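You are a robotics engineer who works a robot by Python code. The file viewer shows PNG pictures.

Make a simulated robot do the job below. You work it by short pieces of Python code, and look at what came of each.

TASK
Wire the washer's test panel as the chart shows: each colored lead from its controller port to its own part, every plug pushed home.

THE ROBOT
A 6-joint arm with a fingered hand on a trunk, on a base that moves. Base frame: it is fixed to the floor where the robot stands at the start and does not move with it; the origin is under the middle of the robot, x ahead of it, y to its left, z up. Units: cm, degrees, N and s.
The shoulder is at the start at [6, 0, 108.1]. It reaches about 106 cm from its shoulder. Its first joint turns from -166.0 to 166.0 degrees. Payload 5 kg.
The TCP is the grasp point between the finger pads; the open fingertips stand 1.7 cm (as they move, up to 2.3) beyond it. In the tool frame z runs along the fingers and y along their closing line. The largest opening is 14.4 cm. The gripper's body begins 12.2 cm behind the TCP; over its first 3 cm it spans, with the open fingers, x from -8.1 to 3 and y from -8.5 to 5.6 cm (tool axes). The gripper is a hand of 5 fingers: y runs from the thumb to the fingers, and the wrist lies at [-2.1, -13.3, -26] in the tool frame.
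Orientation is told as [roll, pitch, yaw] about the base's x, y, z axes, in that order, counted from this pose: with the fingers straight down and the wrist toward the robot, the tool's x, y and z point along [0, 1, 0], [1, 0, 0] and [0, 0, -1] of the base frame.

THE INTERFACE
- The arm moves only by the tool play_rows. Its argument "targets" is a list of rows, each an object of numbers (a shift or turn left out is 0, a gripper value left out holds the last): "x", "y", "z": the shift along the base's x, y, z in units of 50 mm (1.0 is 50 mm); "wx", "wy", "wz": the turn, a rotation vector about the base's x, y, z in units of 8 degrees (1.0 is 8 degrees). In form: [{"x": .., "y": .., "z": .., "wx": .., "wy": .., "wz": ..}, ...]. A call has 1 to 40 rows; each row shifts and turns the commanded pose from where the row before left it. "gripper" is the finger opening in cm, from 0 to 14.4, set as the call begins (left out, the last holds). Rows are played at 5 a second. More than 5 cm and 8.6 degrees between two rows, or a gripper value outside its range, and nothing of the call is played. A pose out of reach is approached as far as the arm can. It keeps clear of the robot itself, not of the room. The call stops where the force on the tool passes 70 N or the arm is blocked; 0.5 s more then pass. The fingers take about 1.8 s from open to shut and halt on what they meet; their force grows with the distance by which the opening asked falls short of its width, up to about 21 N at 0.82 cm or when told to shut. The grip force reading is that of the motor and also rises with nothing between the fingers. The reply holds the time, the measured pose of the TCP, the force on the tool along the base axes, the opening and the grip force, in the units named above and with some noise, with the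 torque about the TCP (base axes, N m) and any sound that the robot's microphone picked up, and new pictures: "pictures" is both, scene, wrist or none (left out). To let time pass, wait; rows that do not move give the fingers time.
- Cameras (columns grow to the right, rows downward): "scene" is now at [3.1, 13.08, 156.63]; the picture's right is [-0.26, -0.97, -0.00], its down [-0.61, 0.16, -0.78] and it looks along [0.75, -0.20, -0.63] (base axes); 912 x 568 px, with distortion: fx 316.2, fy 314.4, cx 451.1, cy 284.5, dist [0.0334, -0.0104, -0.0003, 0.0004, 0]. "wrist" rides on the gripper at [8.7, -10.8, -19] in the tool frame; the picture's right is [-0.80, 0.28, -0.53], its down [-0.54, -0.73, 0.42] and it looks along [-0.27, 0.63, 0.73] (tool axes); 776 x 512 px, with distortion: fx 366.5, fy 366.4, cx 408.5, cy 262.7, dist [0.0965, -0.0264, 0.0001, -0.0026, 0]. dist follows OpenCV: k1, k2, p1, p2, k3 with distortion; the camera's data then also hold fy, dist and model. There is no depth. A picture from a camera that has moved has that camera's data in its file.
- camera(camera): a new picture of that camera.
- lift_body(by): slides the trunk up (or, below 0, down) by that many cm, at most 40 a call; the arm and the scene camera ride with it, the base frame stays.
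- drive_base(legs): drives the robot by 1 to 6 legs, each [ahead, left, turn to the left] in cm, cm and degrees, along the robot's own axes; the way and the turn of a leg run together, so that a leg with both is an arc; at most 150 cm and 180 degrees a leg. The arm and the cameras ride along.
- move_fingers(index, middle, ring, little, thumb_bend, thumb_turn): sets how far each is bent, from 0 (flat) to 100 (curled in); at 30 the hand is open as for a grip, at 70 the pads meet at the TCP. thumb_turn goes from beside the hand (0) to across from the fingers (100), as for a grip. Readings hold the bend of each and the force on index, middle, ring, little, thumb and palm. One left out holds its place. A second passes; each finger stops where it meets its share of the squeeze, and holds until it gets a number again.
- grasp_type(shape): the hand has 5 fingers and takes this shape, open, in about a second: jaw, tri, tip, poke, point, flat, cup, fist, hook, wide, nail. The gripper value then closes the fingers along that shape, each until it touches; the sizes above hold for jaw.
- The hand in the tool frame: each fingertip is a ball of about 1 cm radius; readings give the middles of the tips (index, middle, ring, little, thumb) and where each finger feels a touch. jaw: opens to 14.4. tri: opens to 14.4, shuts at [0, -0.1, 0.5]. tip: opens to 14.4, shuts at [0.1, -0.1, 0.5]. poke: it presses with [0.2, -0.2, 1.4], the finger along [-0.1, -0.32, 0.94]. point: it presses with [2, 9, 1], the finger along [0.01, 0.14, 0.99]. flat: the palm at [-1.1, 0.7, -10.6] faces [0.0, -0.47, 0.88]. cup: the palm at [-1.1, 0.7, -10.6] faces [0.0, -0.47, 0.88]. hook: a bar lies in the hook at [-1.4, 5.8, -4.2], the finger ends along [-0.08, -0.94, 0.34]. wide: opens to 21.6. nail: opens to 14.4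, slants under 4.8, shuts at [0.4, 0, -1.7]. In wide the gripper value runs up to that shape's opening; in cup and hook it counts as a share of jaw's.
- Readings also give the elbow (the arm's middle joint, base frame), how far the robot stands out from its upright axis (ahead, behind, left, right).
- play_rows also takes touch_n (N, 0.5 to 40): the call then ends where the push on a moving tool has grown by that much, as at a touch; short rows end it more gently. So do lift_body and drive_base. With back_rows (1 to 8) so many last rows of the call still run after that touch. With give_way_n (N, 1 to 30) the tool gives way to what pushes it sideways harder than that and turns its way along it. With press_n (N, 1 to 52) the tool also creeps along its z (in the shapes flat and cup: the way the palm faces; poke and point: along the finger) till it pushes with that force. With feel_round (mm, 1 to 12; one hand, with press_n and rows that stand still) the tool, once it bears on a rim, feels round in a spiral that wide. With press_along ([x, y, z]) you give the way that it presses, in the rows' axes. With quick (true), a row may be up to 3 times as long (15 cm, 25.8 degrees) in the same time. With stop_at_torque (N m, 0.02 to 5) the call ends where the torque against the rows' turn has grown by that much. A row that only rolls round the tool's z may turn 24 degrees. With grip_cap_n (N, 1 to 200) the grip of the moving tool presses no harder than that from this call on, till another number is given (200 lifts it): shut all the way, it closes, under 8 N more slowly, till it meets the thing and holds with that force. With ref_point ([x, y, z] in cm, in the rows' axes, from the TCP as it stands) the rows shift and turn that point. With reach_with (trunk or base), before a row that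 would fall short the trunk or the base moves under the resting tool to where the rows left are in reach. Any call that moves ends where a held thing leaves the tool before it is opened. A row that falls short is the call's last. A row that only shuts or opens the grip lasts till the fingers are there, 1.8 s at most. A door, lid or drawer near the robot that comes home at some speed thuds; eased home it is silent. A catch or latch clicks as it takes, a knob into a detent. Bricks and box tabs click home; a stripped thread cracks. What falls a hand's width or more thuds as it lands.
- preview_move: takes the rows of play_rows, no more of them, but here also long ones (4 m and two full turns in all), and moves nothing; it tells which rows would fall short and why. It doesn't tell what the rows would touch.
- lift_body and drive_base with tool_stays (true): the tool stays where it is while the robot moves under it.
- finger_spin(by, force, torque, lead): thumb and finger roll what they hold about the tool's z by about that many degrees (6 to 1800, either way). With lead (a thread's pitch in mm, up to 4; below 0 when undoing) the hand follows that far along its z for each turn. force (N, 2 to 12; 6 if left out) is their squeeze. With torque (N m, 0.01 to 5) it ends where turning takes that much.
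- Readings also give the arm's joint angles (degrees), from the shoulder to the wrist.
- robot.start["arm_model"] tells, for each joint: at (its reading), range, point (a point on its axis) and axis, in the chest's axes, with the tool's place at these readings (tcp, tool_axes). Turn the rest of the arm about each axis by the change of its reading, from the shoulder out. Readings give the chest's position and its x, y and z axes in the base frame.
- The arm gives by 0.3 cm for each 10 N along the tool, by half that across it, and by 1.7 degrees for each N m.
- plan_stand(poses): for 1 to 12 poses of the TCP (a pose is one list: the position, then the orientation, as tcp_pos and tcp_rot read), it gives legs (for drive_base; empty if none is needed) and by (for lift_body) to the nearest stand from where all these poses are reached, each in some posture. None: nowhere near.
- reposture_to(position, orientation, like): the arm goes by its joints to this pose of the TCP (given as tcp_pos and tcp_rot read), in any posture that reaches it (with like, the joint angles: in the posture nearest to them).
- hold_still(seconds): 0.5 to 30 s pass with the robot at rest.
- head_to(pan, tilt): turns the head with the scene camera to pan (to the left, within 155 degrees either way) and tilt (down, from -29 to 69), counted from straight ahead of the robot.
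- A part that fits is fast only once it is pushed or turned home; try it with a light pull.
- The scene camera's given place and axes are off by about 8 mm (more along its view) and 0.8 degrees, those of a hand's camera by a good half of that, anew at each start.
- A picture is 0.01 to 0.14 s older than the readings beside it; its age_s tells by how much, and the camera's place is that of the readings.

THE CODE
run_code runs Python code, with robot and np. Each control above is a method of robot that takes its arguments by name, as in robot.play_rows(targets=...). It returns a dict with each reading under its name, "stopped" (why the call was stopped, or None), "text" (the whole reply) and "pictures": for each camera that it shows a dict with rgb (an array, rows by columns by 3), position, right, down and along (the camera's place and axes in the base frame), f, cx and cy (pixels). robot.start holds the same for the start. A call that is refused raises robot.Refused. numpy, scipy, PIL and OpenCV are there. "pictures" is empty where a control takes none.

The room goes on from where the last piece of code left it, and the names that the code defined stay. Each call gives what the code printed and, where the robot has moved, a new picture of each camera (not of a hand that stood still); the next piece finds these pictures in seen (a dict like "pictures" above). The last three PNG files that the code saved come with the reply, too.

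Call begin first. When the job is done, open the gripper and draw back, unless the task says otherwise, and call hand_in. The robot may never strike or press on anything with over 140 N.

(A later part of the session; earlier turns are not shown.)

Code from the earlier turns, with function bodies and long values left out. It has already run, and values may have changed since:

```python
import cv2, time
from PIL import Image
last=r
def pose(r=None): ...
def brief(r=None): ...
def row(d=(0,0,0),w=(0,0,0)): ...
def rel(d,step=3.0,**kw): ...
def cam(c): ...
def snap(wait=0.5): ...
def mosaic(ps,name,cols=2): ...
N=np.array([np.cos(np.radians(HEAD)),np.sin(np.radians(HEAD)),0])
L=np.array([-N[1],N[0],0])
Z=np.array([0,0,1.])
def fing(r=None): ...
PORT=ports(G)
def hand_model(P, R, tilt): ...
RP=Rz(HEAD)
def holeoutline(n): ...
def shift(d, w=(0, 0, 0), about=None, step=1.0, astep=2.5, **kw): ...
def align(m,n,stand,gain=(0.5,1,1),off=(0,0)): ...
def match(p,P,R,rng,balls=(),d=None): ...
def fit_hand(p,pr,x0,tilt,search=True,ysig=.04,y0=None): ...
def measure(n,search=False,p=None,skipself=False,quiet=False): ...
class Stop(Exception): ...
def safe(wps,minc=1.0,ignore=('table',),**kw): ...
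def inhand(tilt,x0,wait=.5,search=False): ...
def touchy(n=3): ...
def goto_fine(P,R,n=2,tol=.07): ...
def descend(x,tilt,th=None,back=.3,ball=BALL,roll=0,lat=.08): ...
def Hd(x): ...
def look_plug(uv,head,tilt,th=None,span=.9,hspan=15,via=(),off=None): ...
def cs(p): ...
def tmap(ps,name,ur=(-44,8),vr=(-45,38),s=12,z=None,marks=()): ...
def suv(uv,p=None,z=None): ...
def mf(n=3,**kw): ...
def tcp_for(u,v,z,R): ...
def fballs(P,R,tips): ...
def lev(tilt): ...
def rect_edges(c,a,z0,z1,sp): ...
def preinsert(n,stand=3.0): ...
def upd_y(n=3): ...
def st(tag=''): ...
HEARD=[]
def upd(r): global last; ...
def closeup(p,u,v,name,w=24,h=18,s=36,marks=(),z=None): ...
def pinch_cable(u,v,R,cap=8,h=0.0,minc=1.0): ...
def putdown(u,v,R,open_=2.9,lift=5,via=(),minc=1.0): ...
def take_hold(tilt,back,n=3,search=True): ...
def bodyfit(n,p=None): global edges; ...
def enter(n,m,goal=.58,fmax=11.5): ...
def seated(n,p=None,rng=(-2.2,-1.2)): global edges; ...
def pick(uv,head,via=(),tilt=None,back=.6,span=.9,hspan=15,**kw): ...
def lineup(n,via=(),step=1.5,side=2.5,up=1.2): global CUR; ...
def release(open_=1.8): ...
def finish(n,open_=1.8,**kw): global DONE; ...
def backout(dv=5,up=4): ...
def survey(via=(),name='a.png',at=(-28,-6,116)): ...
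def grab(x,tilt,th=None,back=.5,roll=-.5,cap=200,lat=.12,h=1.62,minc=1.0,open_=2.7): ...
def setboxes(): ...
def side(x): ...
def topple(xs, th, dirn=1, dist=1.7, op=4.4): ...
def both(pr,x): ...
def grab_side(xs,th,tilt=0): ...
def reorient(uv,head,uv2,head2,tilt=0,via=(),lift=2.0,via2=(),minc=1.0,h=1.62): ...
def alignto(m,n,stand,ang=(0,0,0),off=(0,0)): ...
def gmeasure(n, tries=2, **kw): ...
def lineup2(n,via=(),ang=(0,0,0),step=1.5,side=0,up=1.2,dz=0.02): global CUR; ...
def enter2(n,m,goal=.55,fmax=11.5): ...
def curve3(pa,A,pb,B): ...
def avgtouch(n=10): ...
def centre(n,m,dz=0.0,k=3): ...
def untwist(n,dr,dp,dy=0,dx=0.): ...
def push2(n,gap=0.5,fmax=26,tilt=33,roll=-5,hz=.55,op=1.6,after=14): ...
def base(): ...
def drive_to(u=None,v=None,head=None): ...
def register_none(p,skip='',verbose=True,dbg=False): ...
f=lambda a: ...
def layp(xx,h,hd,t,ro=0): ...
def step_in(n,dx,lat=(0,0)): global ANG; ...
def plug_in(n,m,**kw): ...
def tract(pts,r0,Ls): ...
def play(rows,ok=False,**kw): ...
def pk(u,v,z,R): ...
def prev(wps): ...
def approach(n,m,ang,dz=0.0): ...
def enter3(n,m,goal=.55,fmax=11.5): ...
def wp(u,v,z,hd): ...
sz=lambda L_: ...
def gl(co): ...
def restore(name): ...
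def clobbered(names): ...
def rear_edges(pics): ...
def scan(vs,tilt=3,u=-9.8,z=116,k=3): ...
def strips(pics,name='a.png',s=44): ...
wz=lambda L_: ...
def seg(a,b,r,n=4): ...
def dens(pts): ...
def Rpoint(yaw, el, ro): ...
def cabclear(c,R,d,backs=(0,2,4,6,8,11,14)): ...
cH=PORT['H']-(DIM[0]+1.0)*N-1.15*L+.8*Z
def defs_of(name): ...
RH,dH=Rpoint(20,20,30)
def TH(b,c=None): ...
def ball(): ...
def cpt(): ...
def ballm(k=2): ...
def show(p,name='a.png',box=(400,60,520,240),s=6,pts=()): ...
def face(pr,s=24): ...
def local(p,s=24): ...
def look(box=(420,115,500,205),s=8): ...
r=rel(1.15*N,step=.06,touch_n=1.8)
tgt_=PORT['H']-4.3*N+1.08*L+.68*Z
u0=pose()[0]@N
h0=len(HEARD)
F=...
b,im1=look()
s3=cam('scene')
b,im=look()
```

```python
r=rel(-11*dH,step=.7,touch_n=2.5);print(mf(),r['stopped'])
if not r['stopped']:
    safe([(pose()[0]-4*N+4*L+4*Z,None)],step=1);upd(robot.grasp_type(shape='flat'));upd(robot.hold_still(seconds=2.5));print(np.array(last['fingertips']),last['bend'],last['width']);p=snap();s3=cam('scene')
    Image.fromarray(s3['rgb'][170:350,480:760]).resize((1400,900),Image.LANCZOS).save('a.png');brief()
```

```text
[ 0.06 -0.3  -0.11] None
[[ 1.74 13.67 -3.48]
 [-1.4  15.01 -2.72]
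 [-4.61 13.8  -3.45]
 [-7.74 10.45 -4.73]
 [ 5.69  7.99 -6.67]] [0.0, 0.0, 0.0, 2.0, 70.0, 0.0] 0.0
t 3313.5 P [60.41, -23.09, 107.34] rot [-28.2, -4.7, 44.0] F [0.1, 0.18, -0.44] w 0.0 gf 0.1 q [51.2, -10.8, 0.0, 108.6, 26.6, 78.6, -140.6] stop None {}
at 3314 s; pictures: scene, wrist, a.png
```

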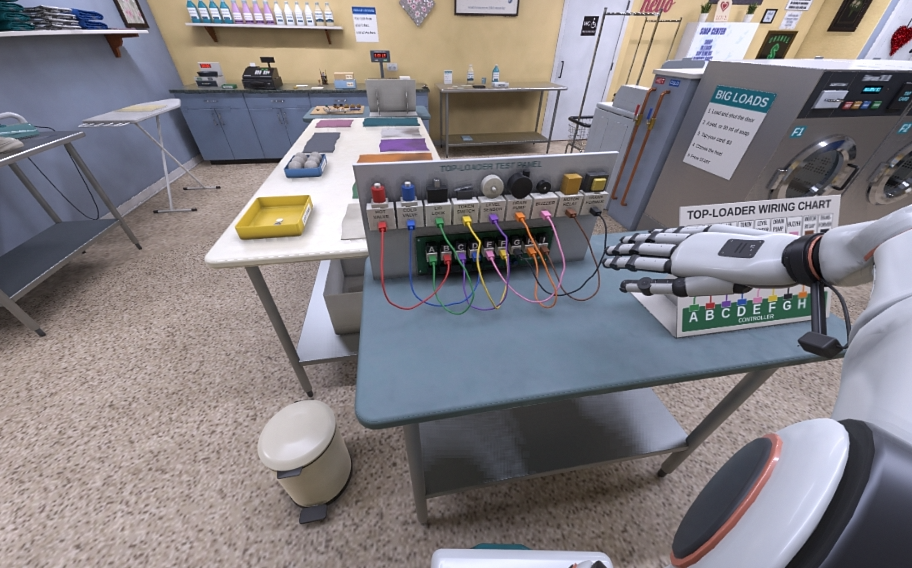

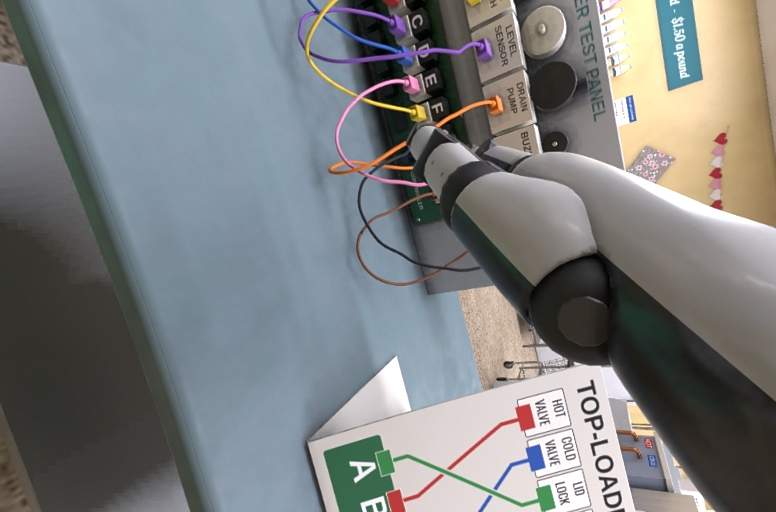

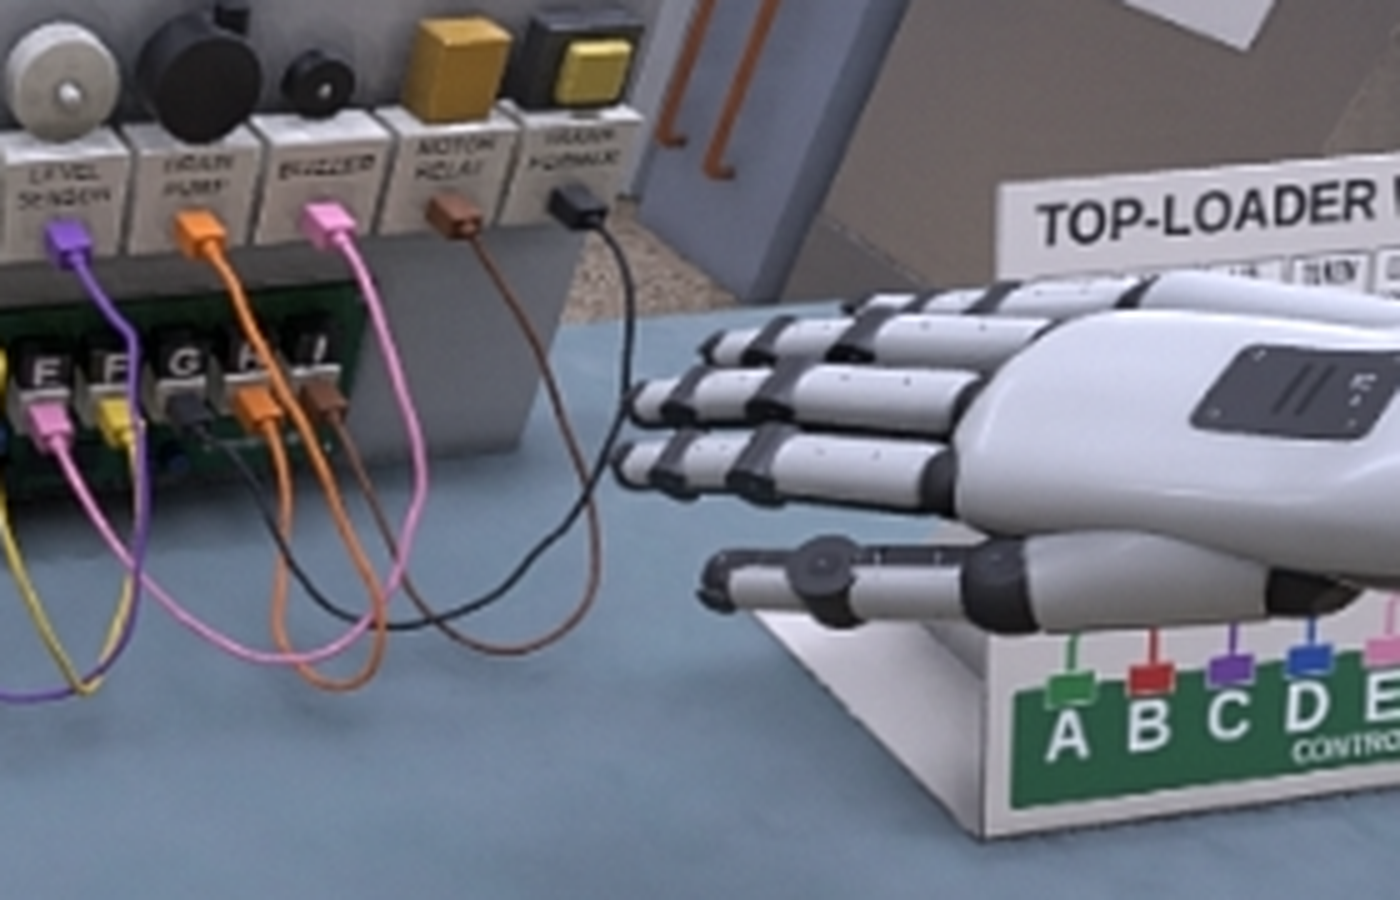

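```python
for k_ in range(2): upd(robot.move_fingers(middle=100,ring=100,little=100,thumb_bend=99,thumb_turn=87))
upd(robot.hold_still(seconds=1.5));print(np.array(last['fingertips']),last['bend'],last['finger forces']);print(last['text'][:900])
safe([TH(21)],step=1.2);r=safe([TH(14)],step=.7,touch_n=2);r=rel(8*dH+.5*Z,step=.4,touch_n=2);brief();fing();b,im=look();mosaic([im],'a.png',1)
```

```text
[[ 1.74 13.67 -3.48]
 [-1.53  0.96  0.06]
 [-3.69  0.13 -0.79]
 [-7.03  0.22 -2.61]
 [ 4.87  5.23 -5.68]] [0.0, 71.0, 73.0, 73.0, 99.0, 26.0] [0.0, 0.0, 0.1, 0.0, 0.0, 0.1]
time_s: 3317.6
tcp_pos: [60.4, -23.09, 107.34]
tcp_rot: [-28.4, -4.7, 43.9]
contact_force: [-0.1, -0.1, -0.2]
mean force: [-0.4, -0.17, -0.1]
moment: [0.0, 0.03, 0.01]
width: 7.76
grasp_force: 0.1
shape: fingers
bend: [0.0, 71.0, 73.0, 73.0, 99.0, 26.0]
finger forces: [0.0, 0.0, 0.1, 0.0, 0.0, 0.1]
fingertips: [[1.74, 13.67, -3.48], [-1.53, 0.96, 0.06], [-3.69, 0.13, -0.79], [-7.03, 0.22, -2.61], [4.87, 5.23, -5.68]]
joint angles: [51.2, -10.8, 0.0, 108.6, 26.6, 78.6, -140.6]
elbow: [16.62, 6.29, 131.55]
trunk travel left (down, up): [-37.3, 21.7]
robot x, y, heading: [12.48, 4.2, -0.4]
stands out: [57.3, 31.9, 31.9, 35.7]
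chest position: [12.39, 4.21, 96.34]
chest axes: [[1.0, -0.0077, -0.0003], [0.0077, 1.0, 0.0002], [0.0003, -0.0002, 1.0]]
head pan, tilt: [0.0, 38.0]
t 3327.2 P [77.74, -19.06, 98.53] rot [-28.1, -4.6, 43.3] F [-0.5, -0.5, -0.6] w 7.36 gf 0.1 q [31.8, 7.6, 0.0, 101.3, 36.7, 52.1, -126.7] stop None {}
   ff [0.0, 0.1, 0.0, 0.0, 0.0, 0.0] touch None tips [1.74, 13.67, -3.48] [2.38, 4.99, -5.03]
  ball [-8.94 -3.17  3.38] match [0.97 0.78]
at 3328 s; pictures: scene, wrist, a.png
```

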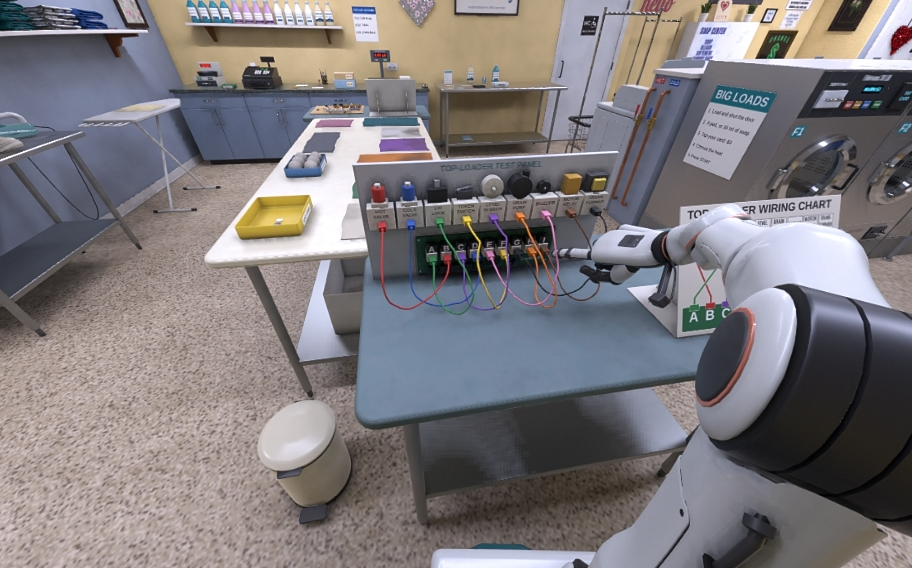

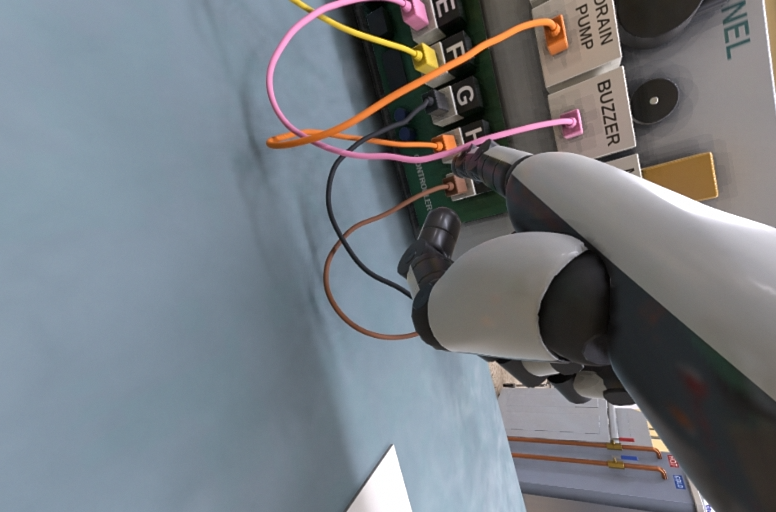

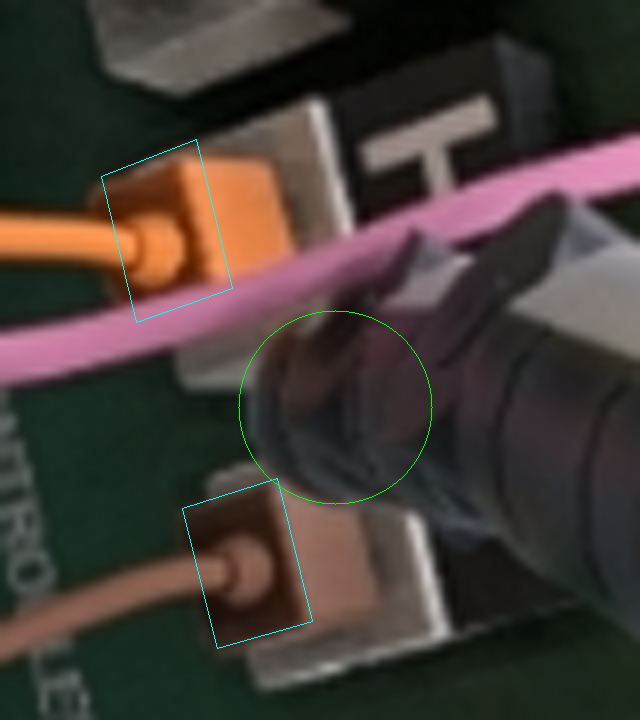

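```python
print(last['bend'])
rel(PORT['H']-5.2*N-.5*L+1.9*Z-b,step=.3,touch_n=2.5);b,im=look()
rel(PORT['H']-4.7*N+.97*L+1.3*Z-b,step=.25,touch_n=2.5);b,im=look()
tgt_=PORT['H']-4.3*N+.97*L+.48*Z
for k_ in range(4):
    if np.abs((RP.T@(tgt_-b))[1:]).max()<.07: break
    rel((tgt_-b)*.8,step=.12,touch_n=2.5);b,im=look()
r=rel(.9*N,step=.06,touch_n=2.5);u0=pose()[0]@N;h0=len(HEARD)
for i in range(5):
    F=RP.T@mf(ok=True);print(F.round(1),last['finger forces'][0],last['fingertips'][0],(last.get('touch') or [None])[0])
b,im1=look();mosaic([im,im1],'a.png',2)
```

```text
[0.0, 100.0, 100.0, 100.0, 100.0, 88.0]
  ball [-5.33 -0.4   1.85] match [0.9  0.91]
  ball [-4.76  0.98  1.36] match [0.54 0.8 ]
  ball [-4.29  0.97  0.59] match [0.53 0.77]
  ball [-4.2   0.98  0.49] match [0.53 0.76]
[-1.5  0.2  0.1] 1.9 [1.8, 13.79, -3.47] [1.28, 14.27, -3.14]
[-2.   0.3  0.2] 1.8 [1.8, 13.79, -3.47] [1.21, 14.38, -3.12]
[-1.8  0.3  0. ] 1.8 [1.8, 13.79, -3.47] [1.32, 14.21, -3.1]
[-1.4  0.   0.3] 1.7 [1.8, 13.79, -3.47] [1.28, 14.31, -3.13]
[-1.9  0.4  0.2] 1.8 [1.8, 13.79, -3.47] [1.32, 14.27, -3.05]
  ball [-3.93  1.26  0.61] match [0.49 0.83]
at 3345 s; pictures: scene, wrist, a.png
```

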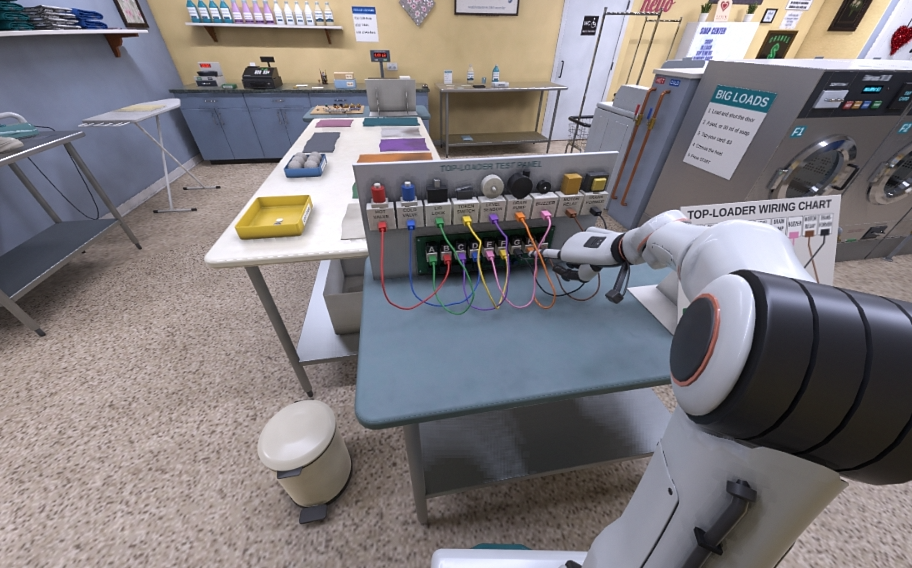

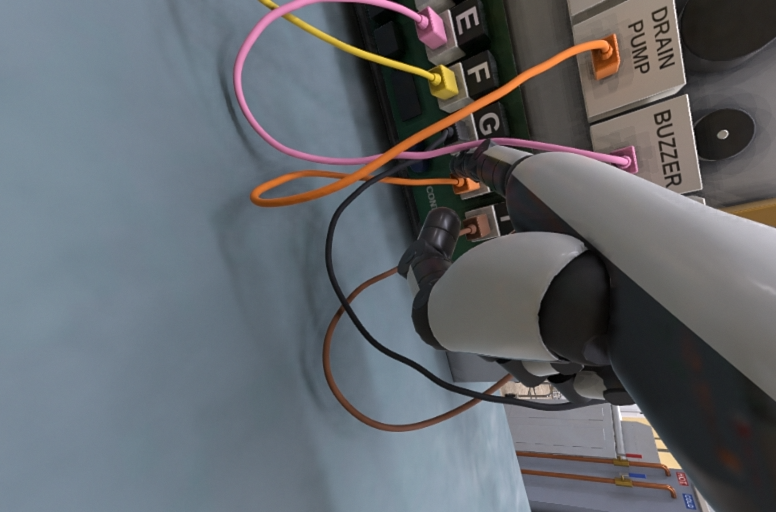

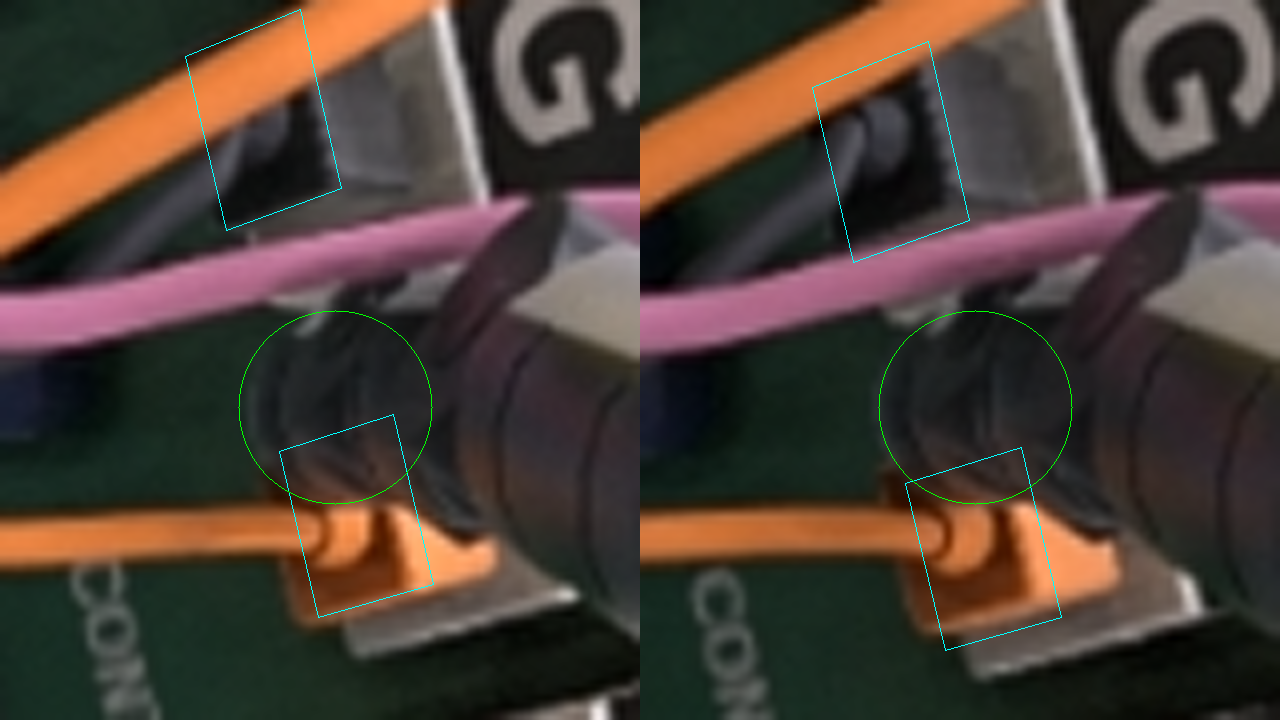

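```python
u0=pose()[0]@N;Fm=0
for i in range(16):
    st=np.array([.04,np.clip(F[1]*.008,-.02,.02),np.clip(F[2]*.008,-.02,.02)])+(np.array([0,-.012,.008]) if i<6 else 0)
    play([row(RP@st)]*2,ok=True);F=RP.T@mf(ok=True);print('%.2f'%(pose()[0]@N-u0),F.round(1),last['finger forces'][0],last['fingertips'][0],(last.get('touch') or [None])[0],last['bend'][0])
    if F[0]<-15 or np.abs(F[1:]).max()>5 or F[0]>Fm+4: break
    Fm=min(Fm,F[0])
b,im1=look();print(HEARD[h0:]);s3=cam('scene');mosaic([im1,cv2.resize(s3['rgb'][220:292,510:574],(640,720),interpolation=cv2.INTER_CUBIC)],'a.png',2)
```

```text
0.14 [-2.5  0.3  0.5] 2.4 [1.8, 13.79, -3.47] [1.31, 14.24, -3.1] 0.0
0.18 [-2.7  0.3  0.2] 2.7 [1.8, 13.79, -3.47] [1.4, 14.17, -3.04] 0.0
0.34 [-3.4  0.3  0.2] 3.5 [1.86, 13.67, -3.5] [1.53, 14.16, -3.07] 0.0
0.37 [-4.   0.7  0.2] 4.4 [1.92, 13.81, -3.48] [1.53, 14.15, -3.09] 0.0
0.34 [-4.9  0.9  0.7] 4.9 [1.94, 13.74, -3.53] [1.45, 14.24, -3.1] 0.0
0.48 [-4.9  0.7  0.7] 5.2 [1.97, 13.61, -3.53] [1.57, 14.14, -3.11] 0.0
0.53 [-5.6  1.1  0.9] 5.8 [1.97, 13.61, -3.53] [1.59, 14.17, -3.08] 0.0
0.57 [-6.1  0.9  0.8] 6.1 [1.97, 13.61, -3.53] [1.57, 14.25, -3.13] 0.0
0.63 [-6.8  0.7  1.1] 6.9 [1.97, 13.61, -3.53] [1.66, 14.09, -3.14] 0.0
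0.82 [-8.4  0.5  1.3] 7.9 [2.02, 13.56, -3.43] [1.68, 14.12, -3.01] 0.0
0.82 [-8.8  0.3  1.3] 8.9 [2.02, 13.56, -3.43] [1.71, 14.0, -3.0] 0.0
0.88 [-9.6  0.2  1. ] 9.5 [2.08, 13.43, -3.45] [1.68, 13.95, -3.01] 1.0
1.01 [-10.4   0.1   0.9] 10.1 [2.15, 13.47, -3.3] [1.75, 13.86, -2.9] 1.0
1.08 [-11.5   0.1   1.6] 11.2 [2.29, 13.45, -3.34] [1.89, 13.88, -2.94] 1.0
1.09 [-11.4   0.2   1.6] 11.3 [2.29, 13.45, -3.34] [1.77, 13.87, -2.95] 1.0
1.09 [-12.9  -0.5   1.8] 12.6 [2.17, 13.43, -3.3] [1.87, 13.81, -2.9] 1.0
  ball [-3.21  1.48  1.21] match [0.64 0.86]
[]
at 3367 s; pictures: scene, wrist, a.png
```

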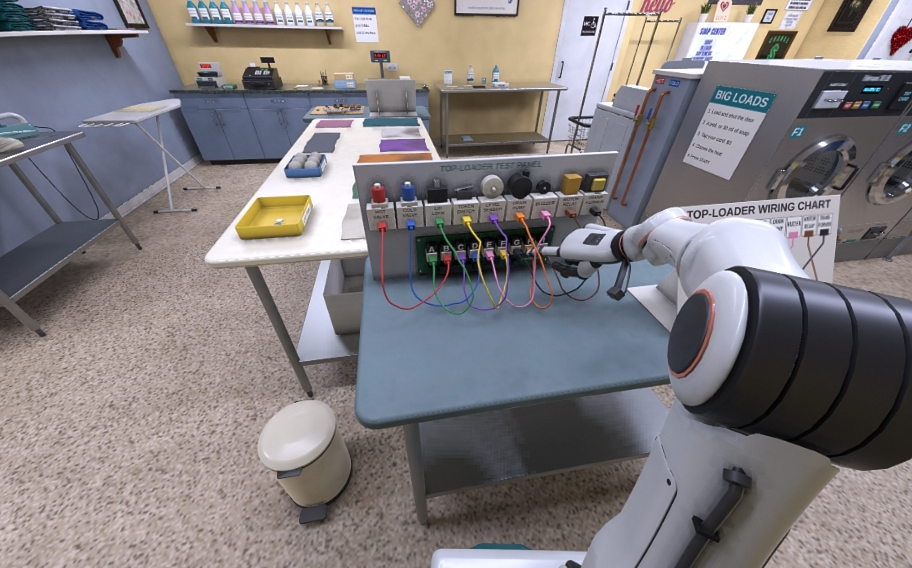

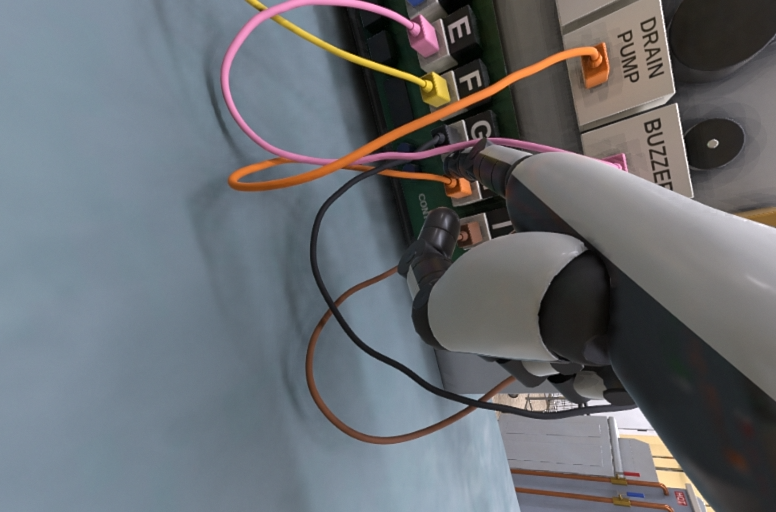

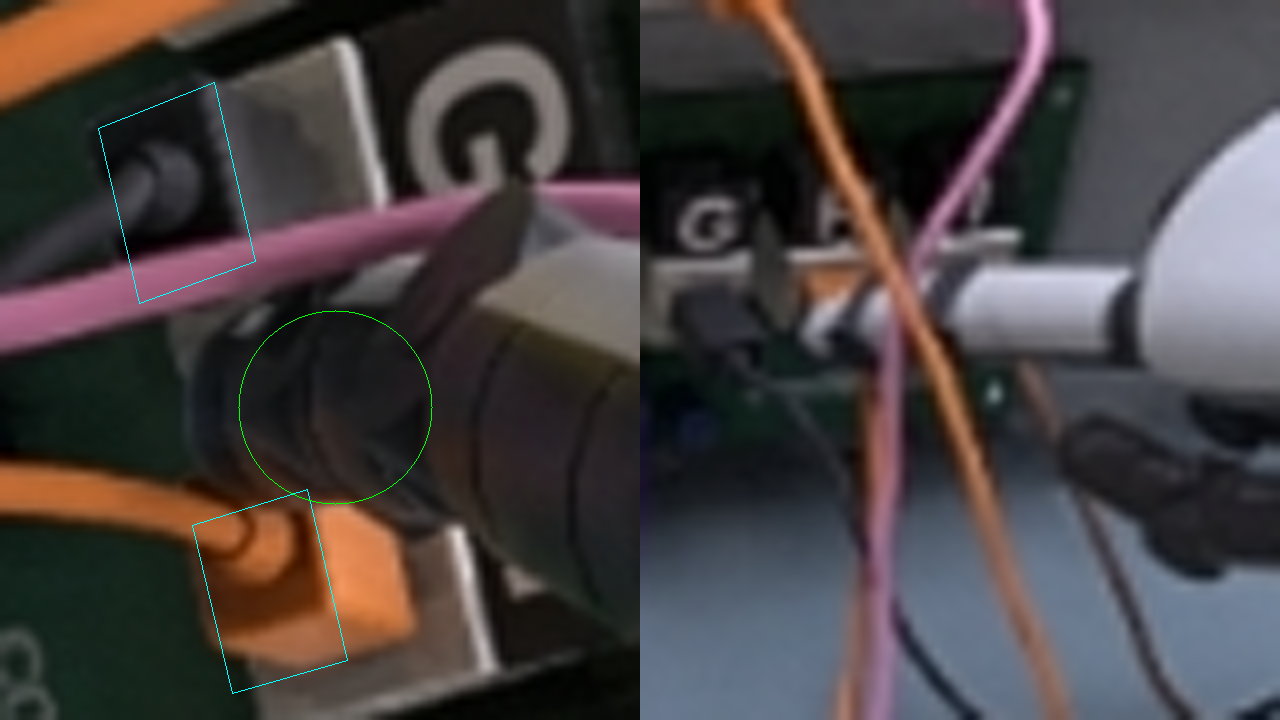

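```python
ims=[]
for i in range(4):
    play([row(RP@np.array([0.0,-.05,-.008]))]*3,ok=True);F=RP.T@mf(ok=True);print('%.2f'%(pose()[0]@N-u0),F.round(1),last['finger forces'][0],last['fingertips'][0],(last.get('touch') or [None])[0],last['bend'][0])
    b,im1=look(s=6);ims.append(im1)
    if F[0]>-6 or F[1]>6: break
print(HEARD[h0:]);mosaic(ims,'a.png',4)
```

```text
1.07 [-12.1   0.4   2.1] 11.9 [2.17, 13.43, -3.3] [1.8, 13.93, -2.9] 1.0
  ball [-3.19  1.35  1.15] match [0.68 0.86]
1.16 [-12.8   1.4   2. ] 12.8 [2.33, 13.53, -3.33] [1.9, 13.87, -3.0] 1.0
  ball [-3.11  1.23  1.18] match [0.68 0.85]
1.05 [-12.3   1.6   2.1] 12.4 [2.33, 13.64, -3.51] [1.93, 14.09, -3.1] 0.0
  ball [-3.18  1.02  1.09] match [0.72 0.85]
1.01 [-11.4   2.1   1.3] 11.8 [2.33, 13.64, -3.51] [2.02, 14.06, -3.1] 0.0
  ball [-3.19  0.96  1.07] match [0.73 0.85]
[]
at 3374 s; pictures: scene, wrist, a.png
```

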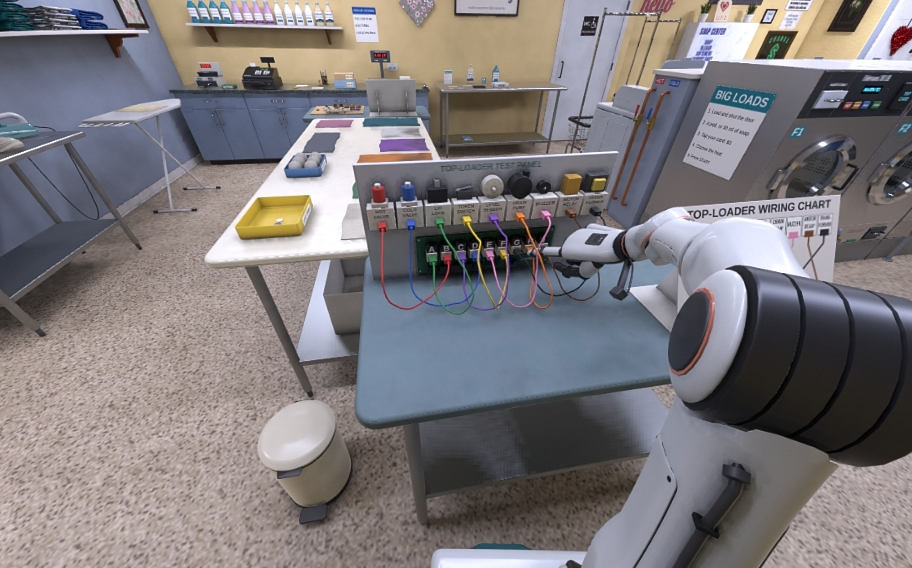

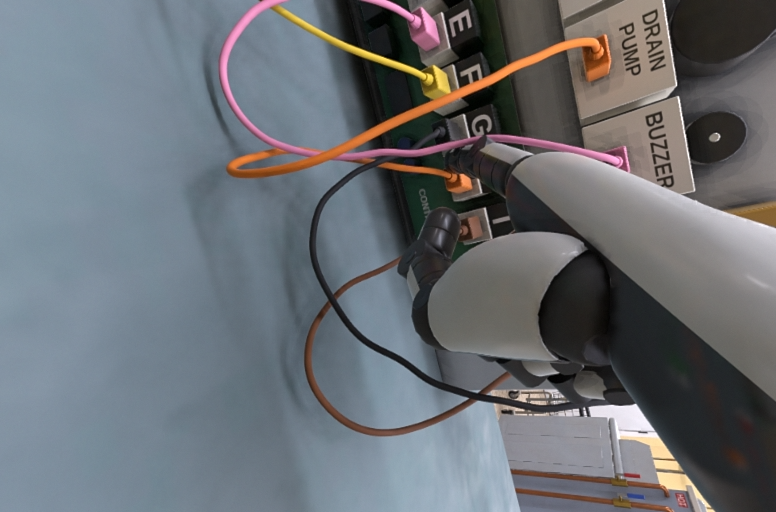

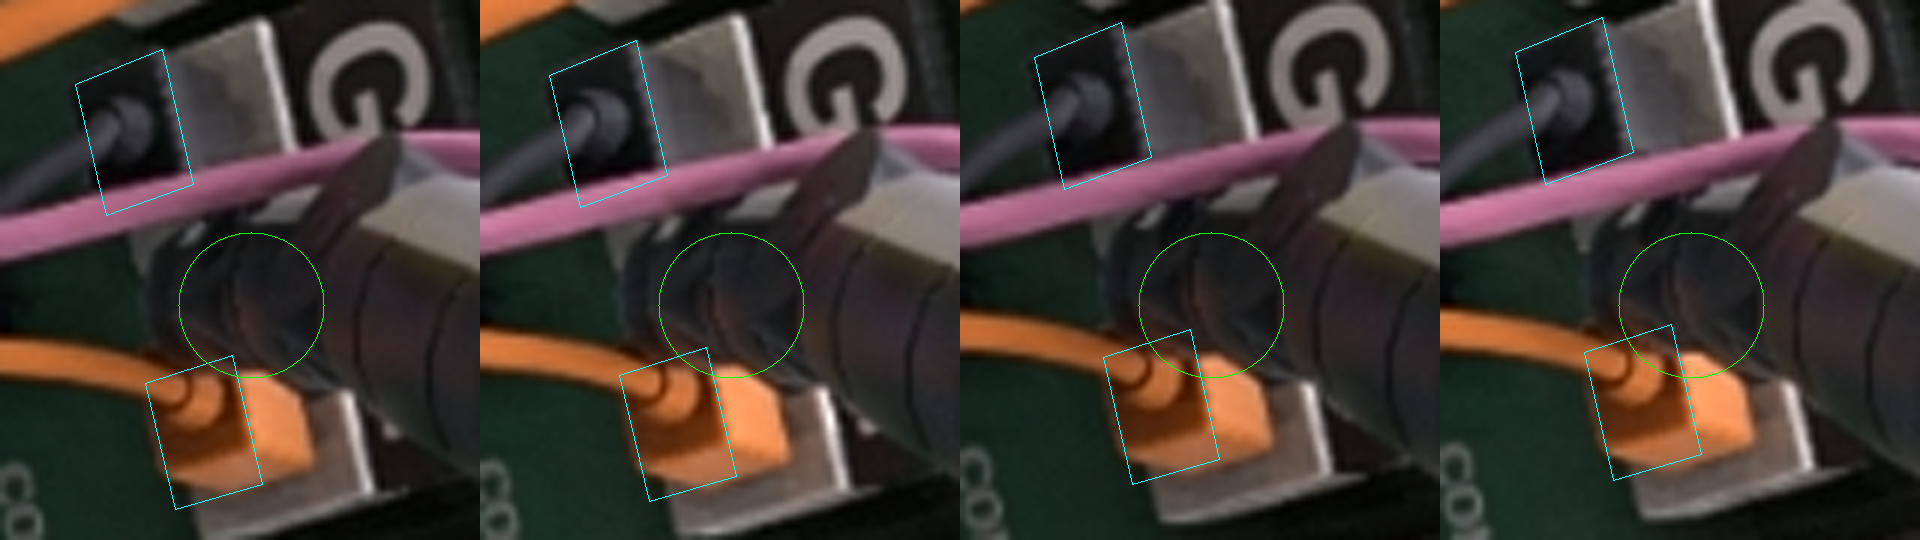

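```python
ims=[]
for i in range(4):
    play([row(RP@np.array([0.012 if F[0]>-13 else 0,-.045,0]))]*3,ok=True);F=RP.T@mf(ok=True);print('%.2f'%(pose()[0]@N-u0),F.round(1),last['finger forces'][0],last['fingertips'][0],(last.get('touch') or [None])[0],last['bend'][0])
    b,im1=look(s=6);ims.append(im1)
    if F[0]>-6 or F[1]>5.5: break
print(HEARD[h0:]);mosaic(ims,'a.png',4)
```

```text
1.28 [-13.    2.5   2.1] 13.3 [2.33, 13.64, -3.51] [2.19, 14.1, -3.16] 0.0
  ball [-3.25  0.89  1.11] match [0.73 0.85]
1.29 [-12.1   2.8   1.7] 12.3 [2.48, 13.59, -3.48] [2.15, 14.13, -3.13] 0.0
  ball [-3.17  0.78  1.1 ] match [0.74 0.85]
1.06 [-11.8   2.8   1.7] 11.9 [2.57, 13.74, -3.56] [2.1, 14.18, -3.26] 0.0
  ball [-3.15  0.65  1.03] match [0.73 0.83]
1.16 [-12.3   3.2   1.5] 12.4 [2.57, 13.74, -3.56] [2.18, 14.2, -3.16] 0.0
  ball [-3.09  0.56  1.04] match [0.74 0.83]
[]
at 3382 s; pictures: scene, wrist, a.png
```

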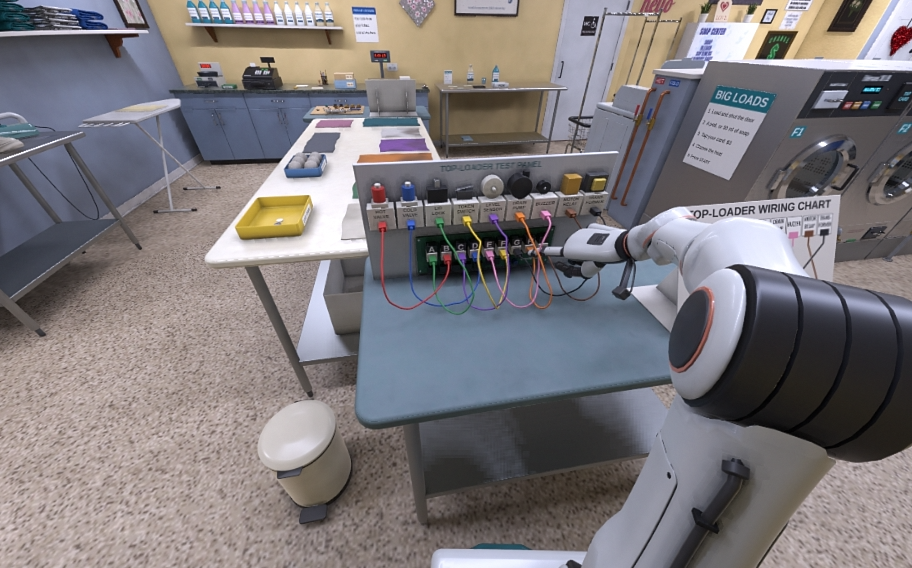

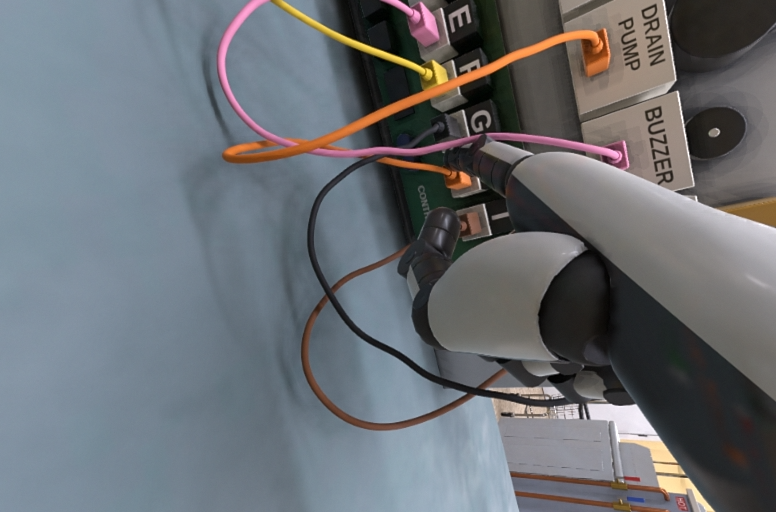

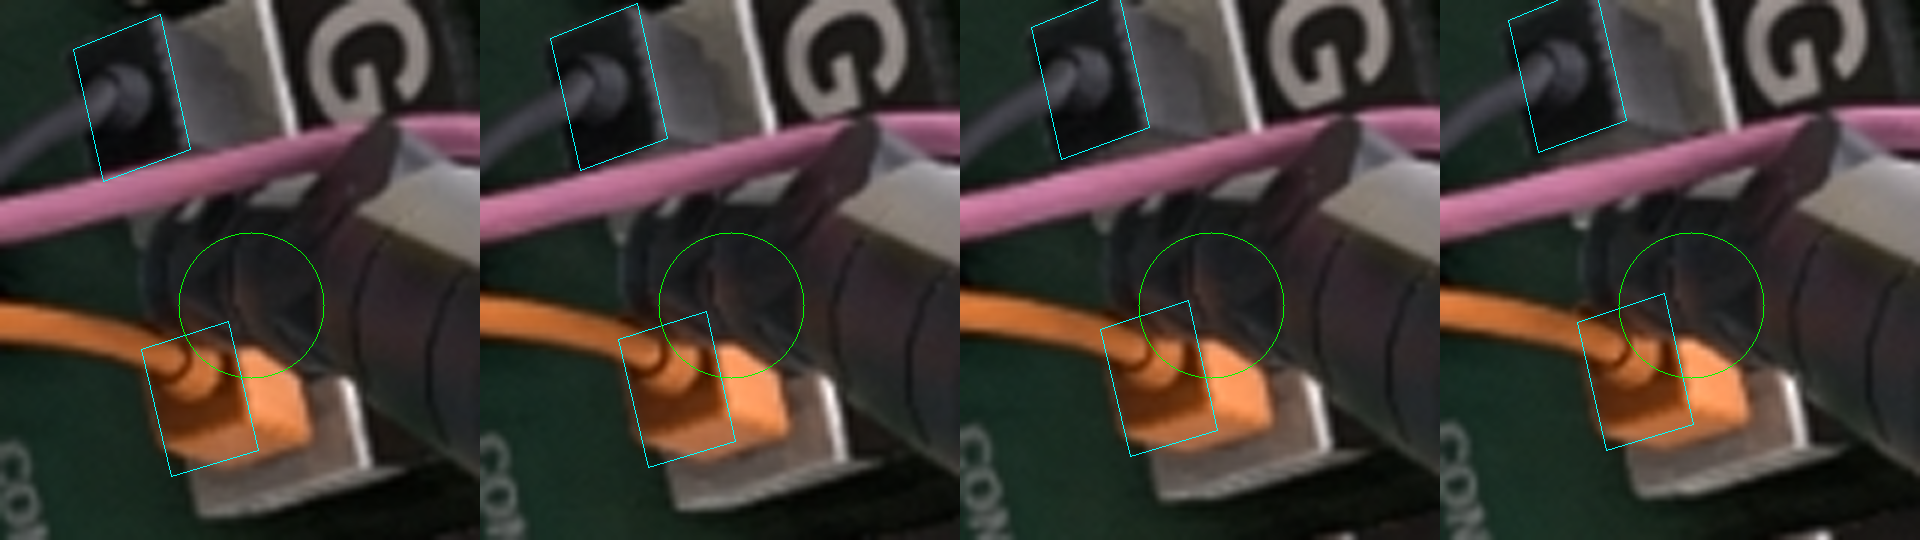

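```python
ims=[]
for i in range(4):
    play([row(RP@np.array([0.012 if F[0]>-12.5 else 0,-.05,0]))]*3,ok=True);F=RP.T@mf(ok=True);print('%.2f'%(pose()[0]@N-u0),F.round(1),last['finger forces'][0],last['fingertips'][0],(last.get('touch') or [None])[0],last['bend'][0])
    b,im1=look(s=6);ims.append(im1)
    if F[0]>-6 or F[1]>6: break
print(HEARD[h0:]);mosaic(ims,'a.png',4)
```

```text
1.42 [-13.5   3.7   1.6] 13.5 [2.61, 13.69, -3.69] [2.32, 14.24, -3.2] 0.0
  ball [-3.19  0.36  1.15] match [0.78 0.84]
1.35 [-13.1   3.1   2. ] 13.5 [2.61, 13.69, -3.69] [2.27, 14.28, -3.26] 0.0
  ball [-3.19  0.19  1.09] match [0.84 0.84]
1.27 [-13.2   3.8   1.9] 13.2 [2.61, 13.69, -3.69] [2.3, 14.27, -3.3] 0.0
  ball [-3.23  0.13  1.08] match [0.86 0.84]
1.30 [-12.1   4.3   1.6] 12.0 [2.52, 13.85, -3.73] [2.35, 14.27, -3.36] 0.0
  ball [-3.08  0.05  1.01] match [0.88 0.84]
[]
at 3391 s; pictures: scene, wrist, a.png
```

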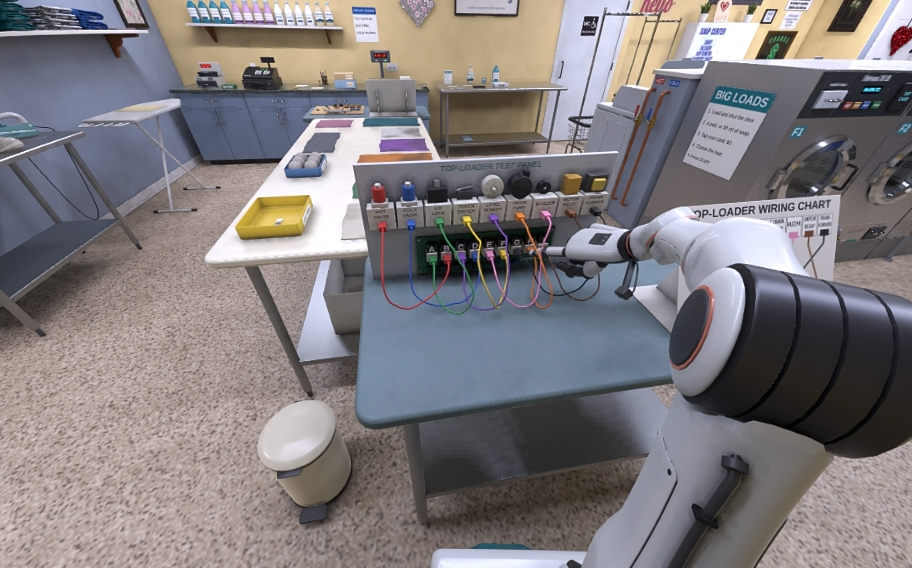

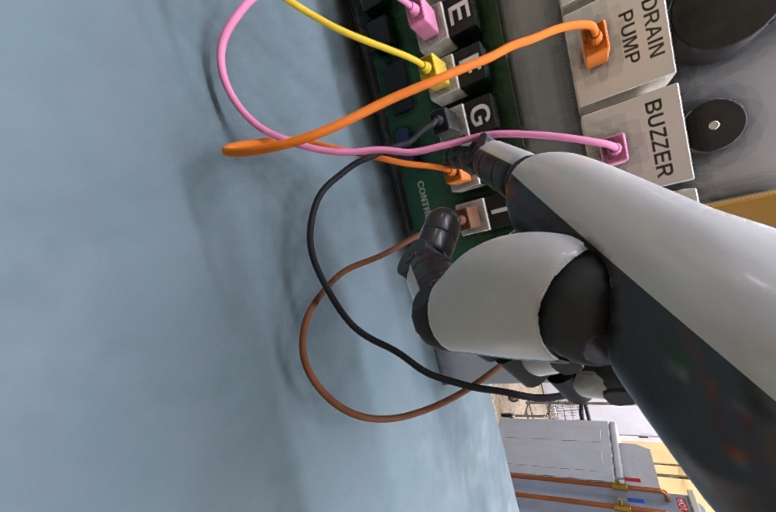

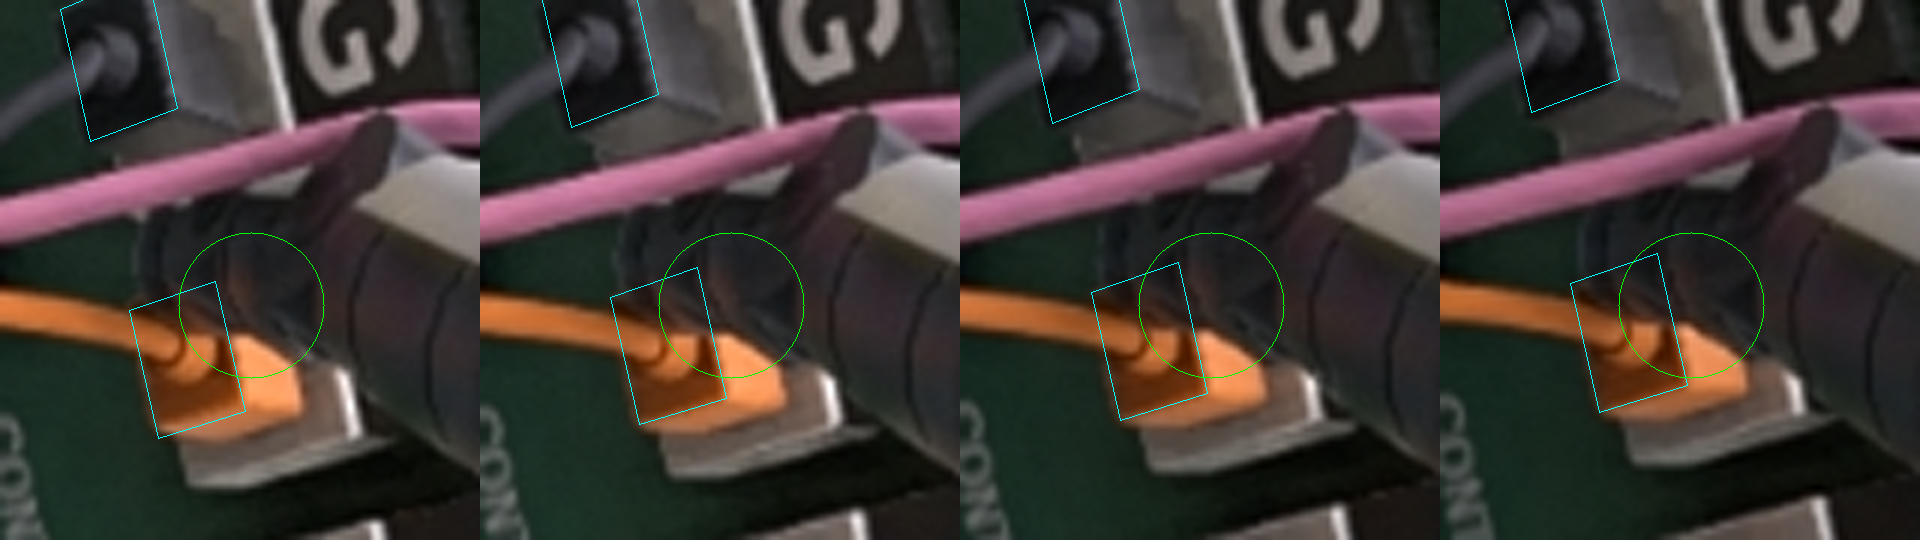

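```python
ims=[]
play([row(RP@np.array([0.012,-.04,0]))]*3,ok=True);F=RP.T@mf(ok=True);b,im1=look(s=6);ims.append(im1);print(F.round(1))
for i in range(6):
    if F[0]<-16 or F[0]>-6 or abs(F[1])>7: break
    play([row(RP@np.array([.04,-.035,.012]))]*2,ok=True);F=RP.T@mf(ok=True);print('%.2f'%(pose()[0]@N-u0),F.round(1),last['finger forces'][0],last['fingertips'][0],(last.get('touch') or [None])[0])
b,im1=look(s=6);ims.append(im1);print(HEARD[h0:])
d_=PORT['H']-3.95*N+1.05*L+.72*Z-b
for i in range(3):
    play([row(d_/9)]*3,ok=True);F=RP.T@mf(ok=True);print(F.round(1))
b,im1=look(s=6);ims.append(im1)
rel(-1.0*N+.3*Z,step=.2,ok=True);b,im1=look(s=6);ims.append(im1);mosaic(ims,'a.png',4)
```

```text
ball [-3.03 -0.01  1.02] match [0.88 0.84]
[-12.5   5.2   1.3]
1.29 [-12.4   5.3   0.6] 12.5 [2.73, 13.81, -3.65] [2.51, 14.36, -3.44]
1.52 [-13.1   5.8   0.7] 13.2 [2.79, 13.86, -3.7] [2.47, 14.3, -3.44]
1.55 [-13.7   5.8   0.8] 13.4 [2.79, 13.86, -3.7] [2.57, 14.3, -3.47]
1.56 [-15.    5.3   1.3] 14.8 [2.98, 13.82, -3.64] [2.6, 14.33, -3.32]
1.76 [-16.    5.6   0.7] 15.4 [2.86, 13.65, -3.6] [2.68, 14.24, -3.22]
  ball [-2.97 -0.26  1.24] match [0.9  0.85]
[]
[-13.5   3.6   2. ]
[-13.1   2.3   2.7]
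[-9.5  1.4  3.2]
  ball [-3.43  0.34  0.85] match [0.86 0.84]
  ball [-3.86  0.16  0.64] match [0.88 0.87]
at 3407 s; pictures: scene, wrist, a.png
```

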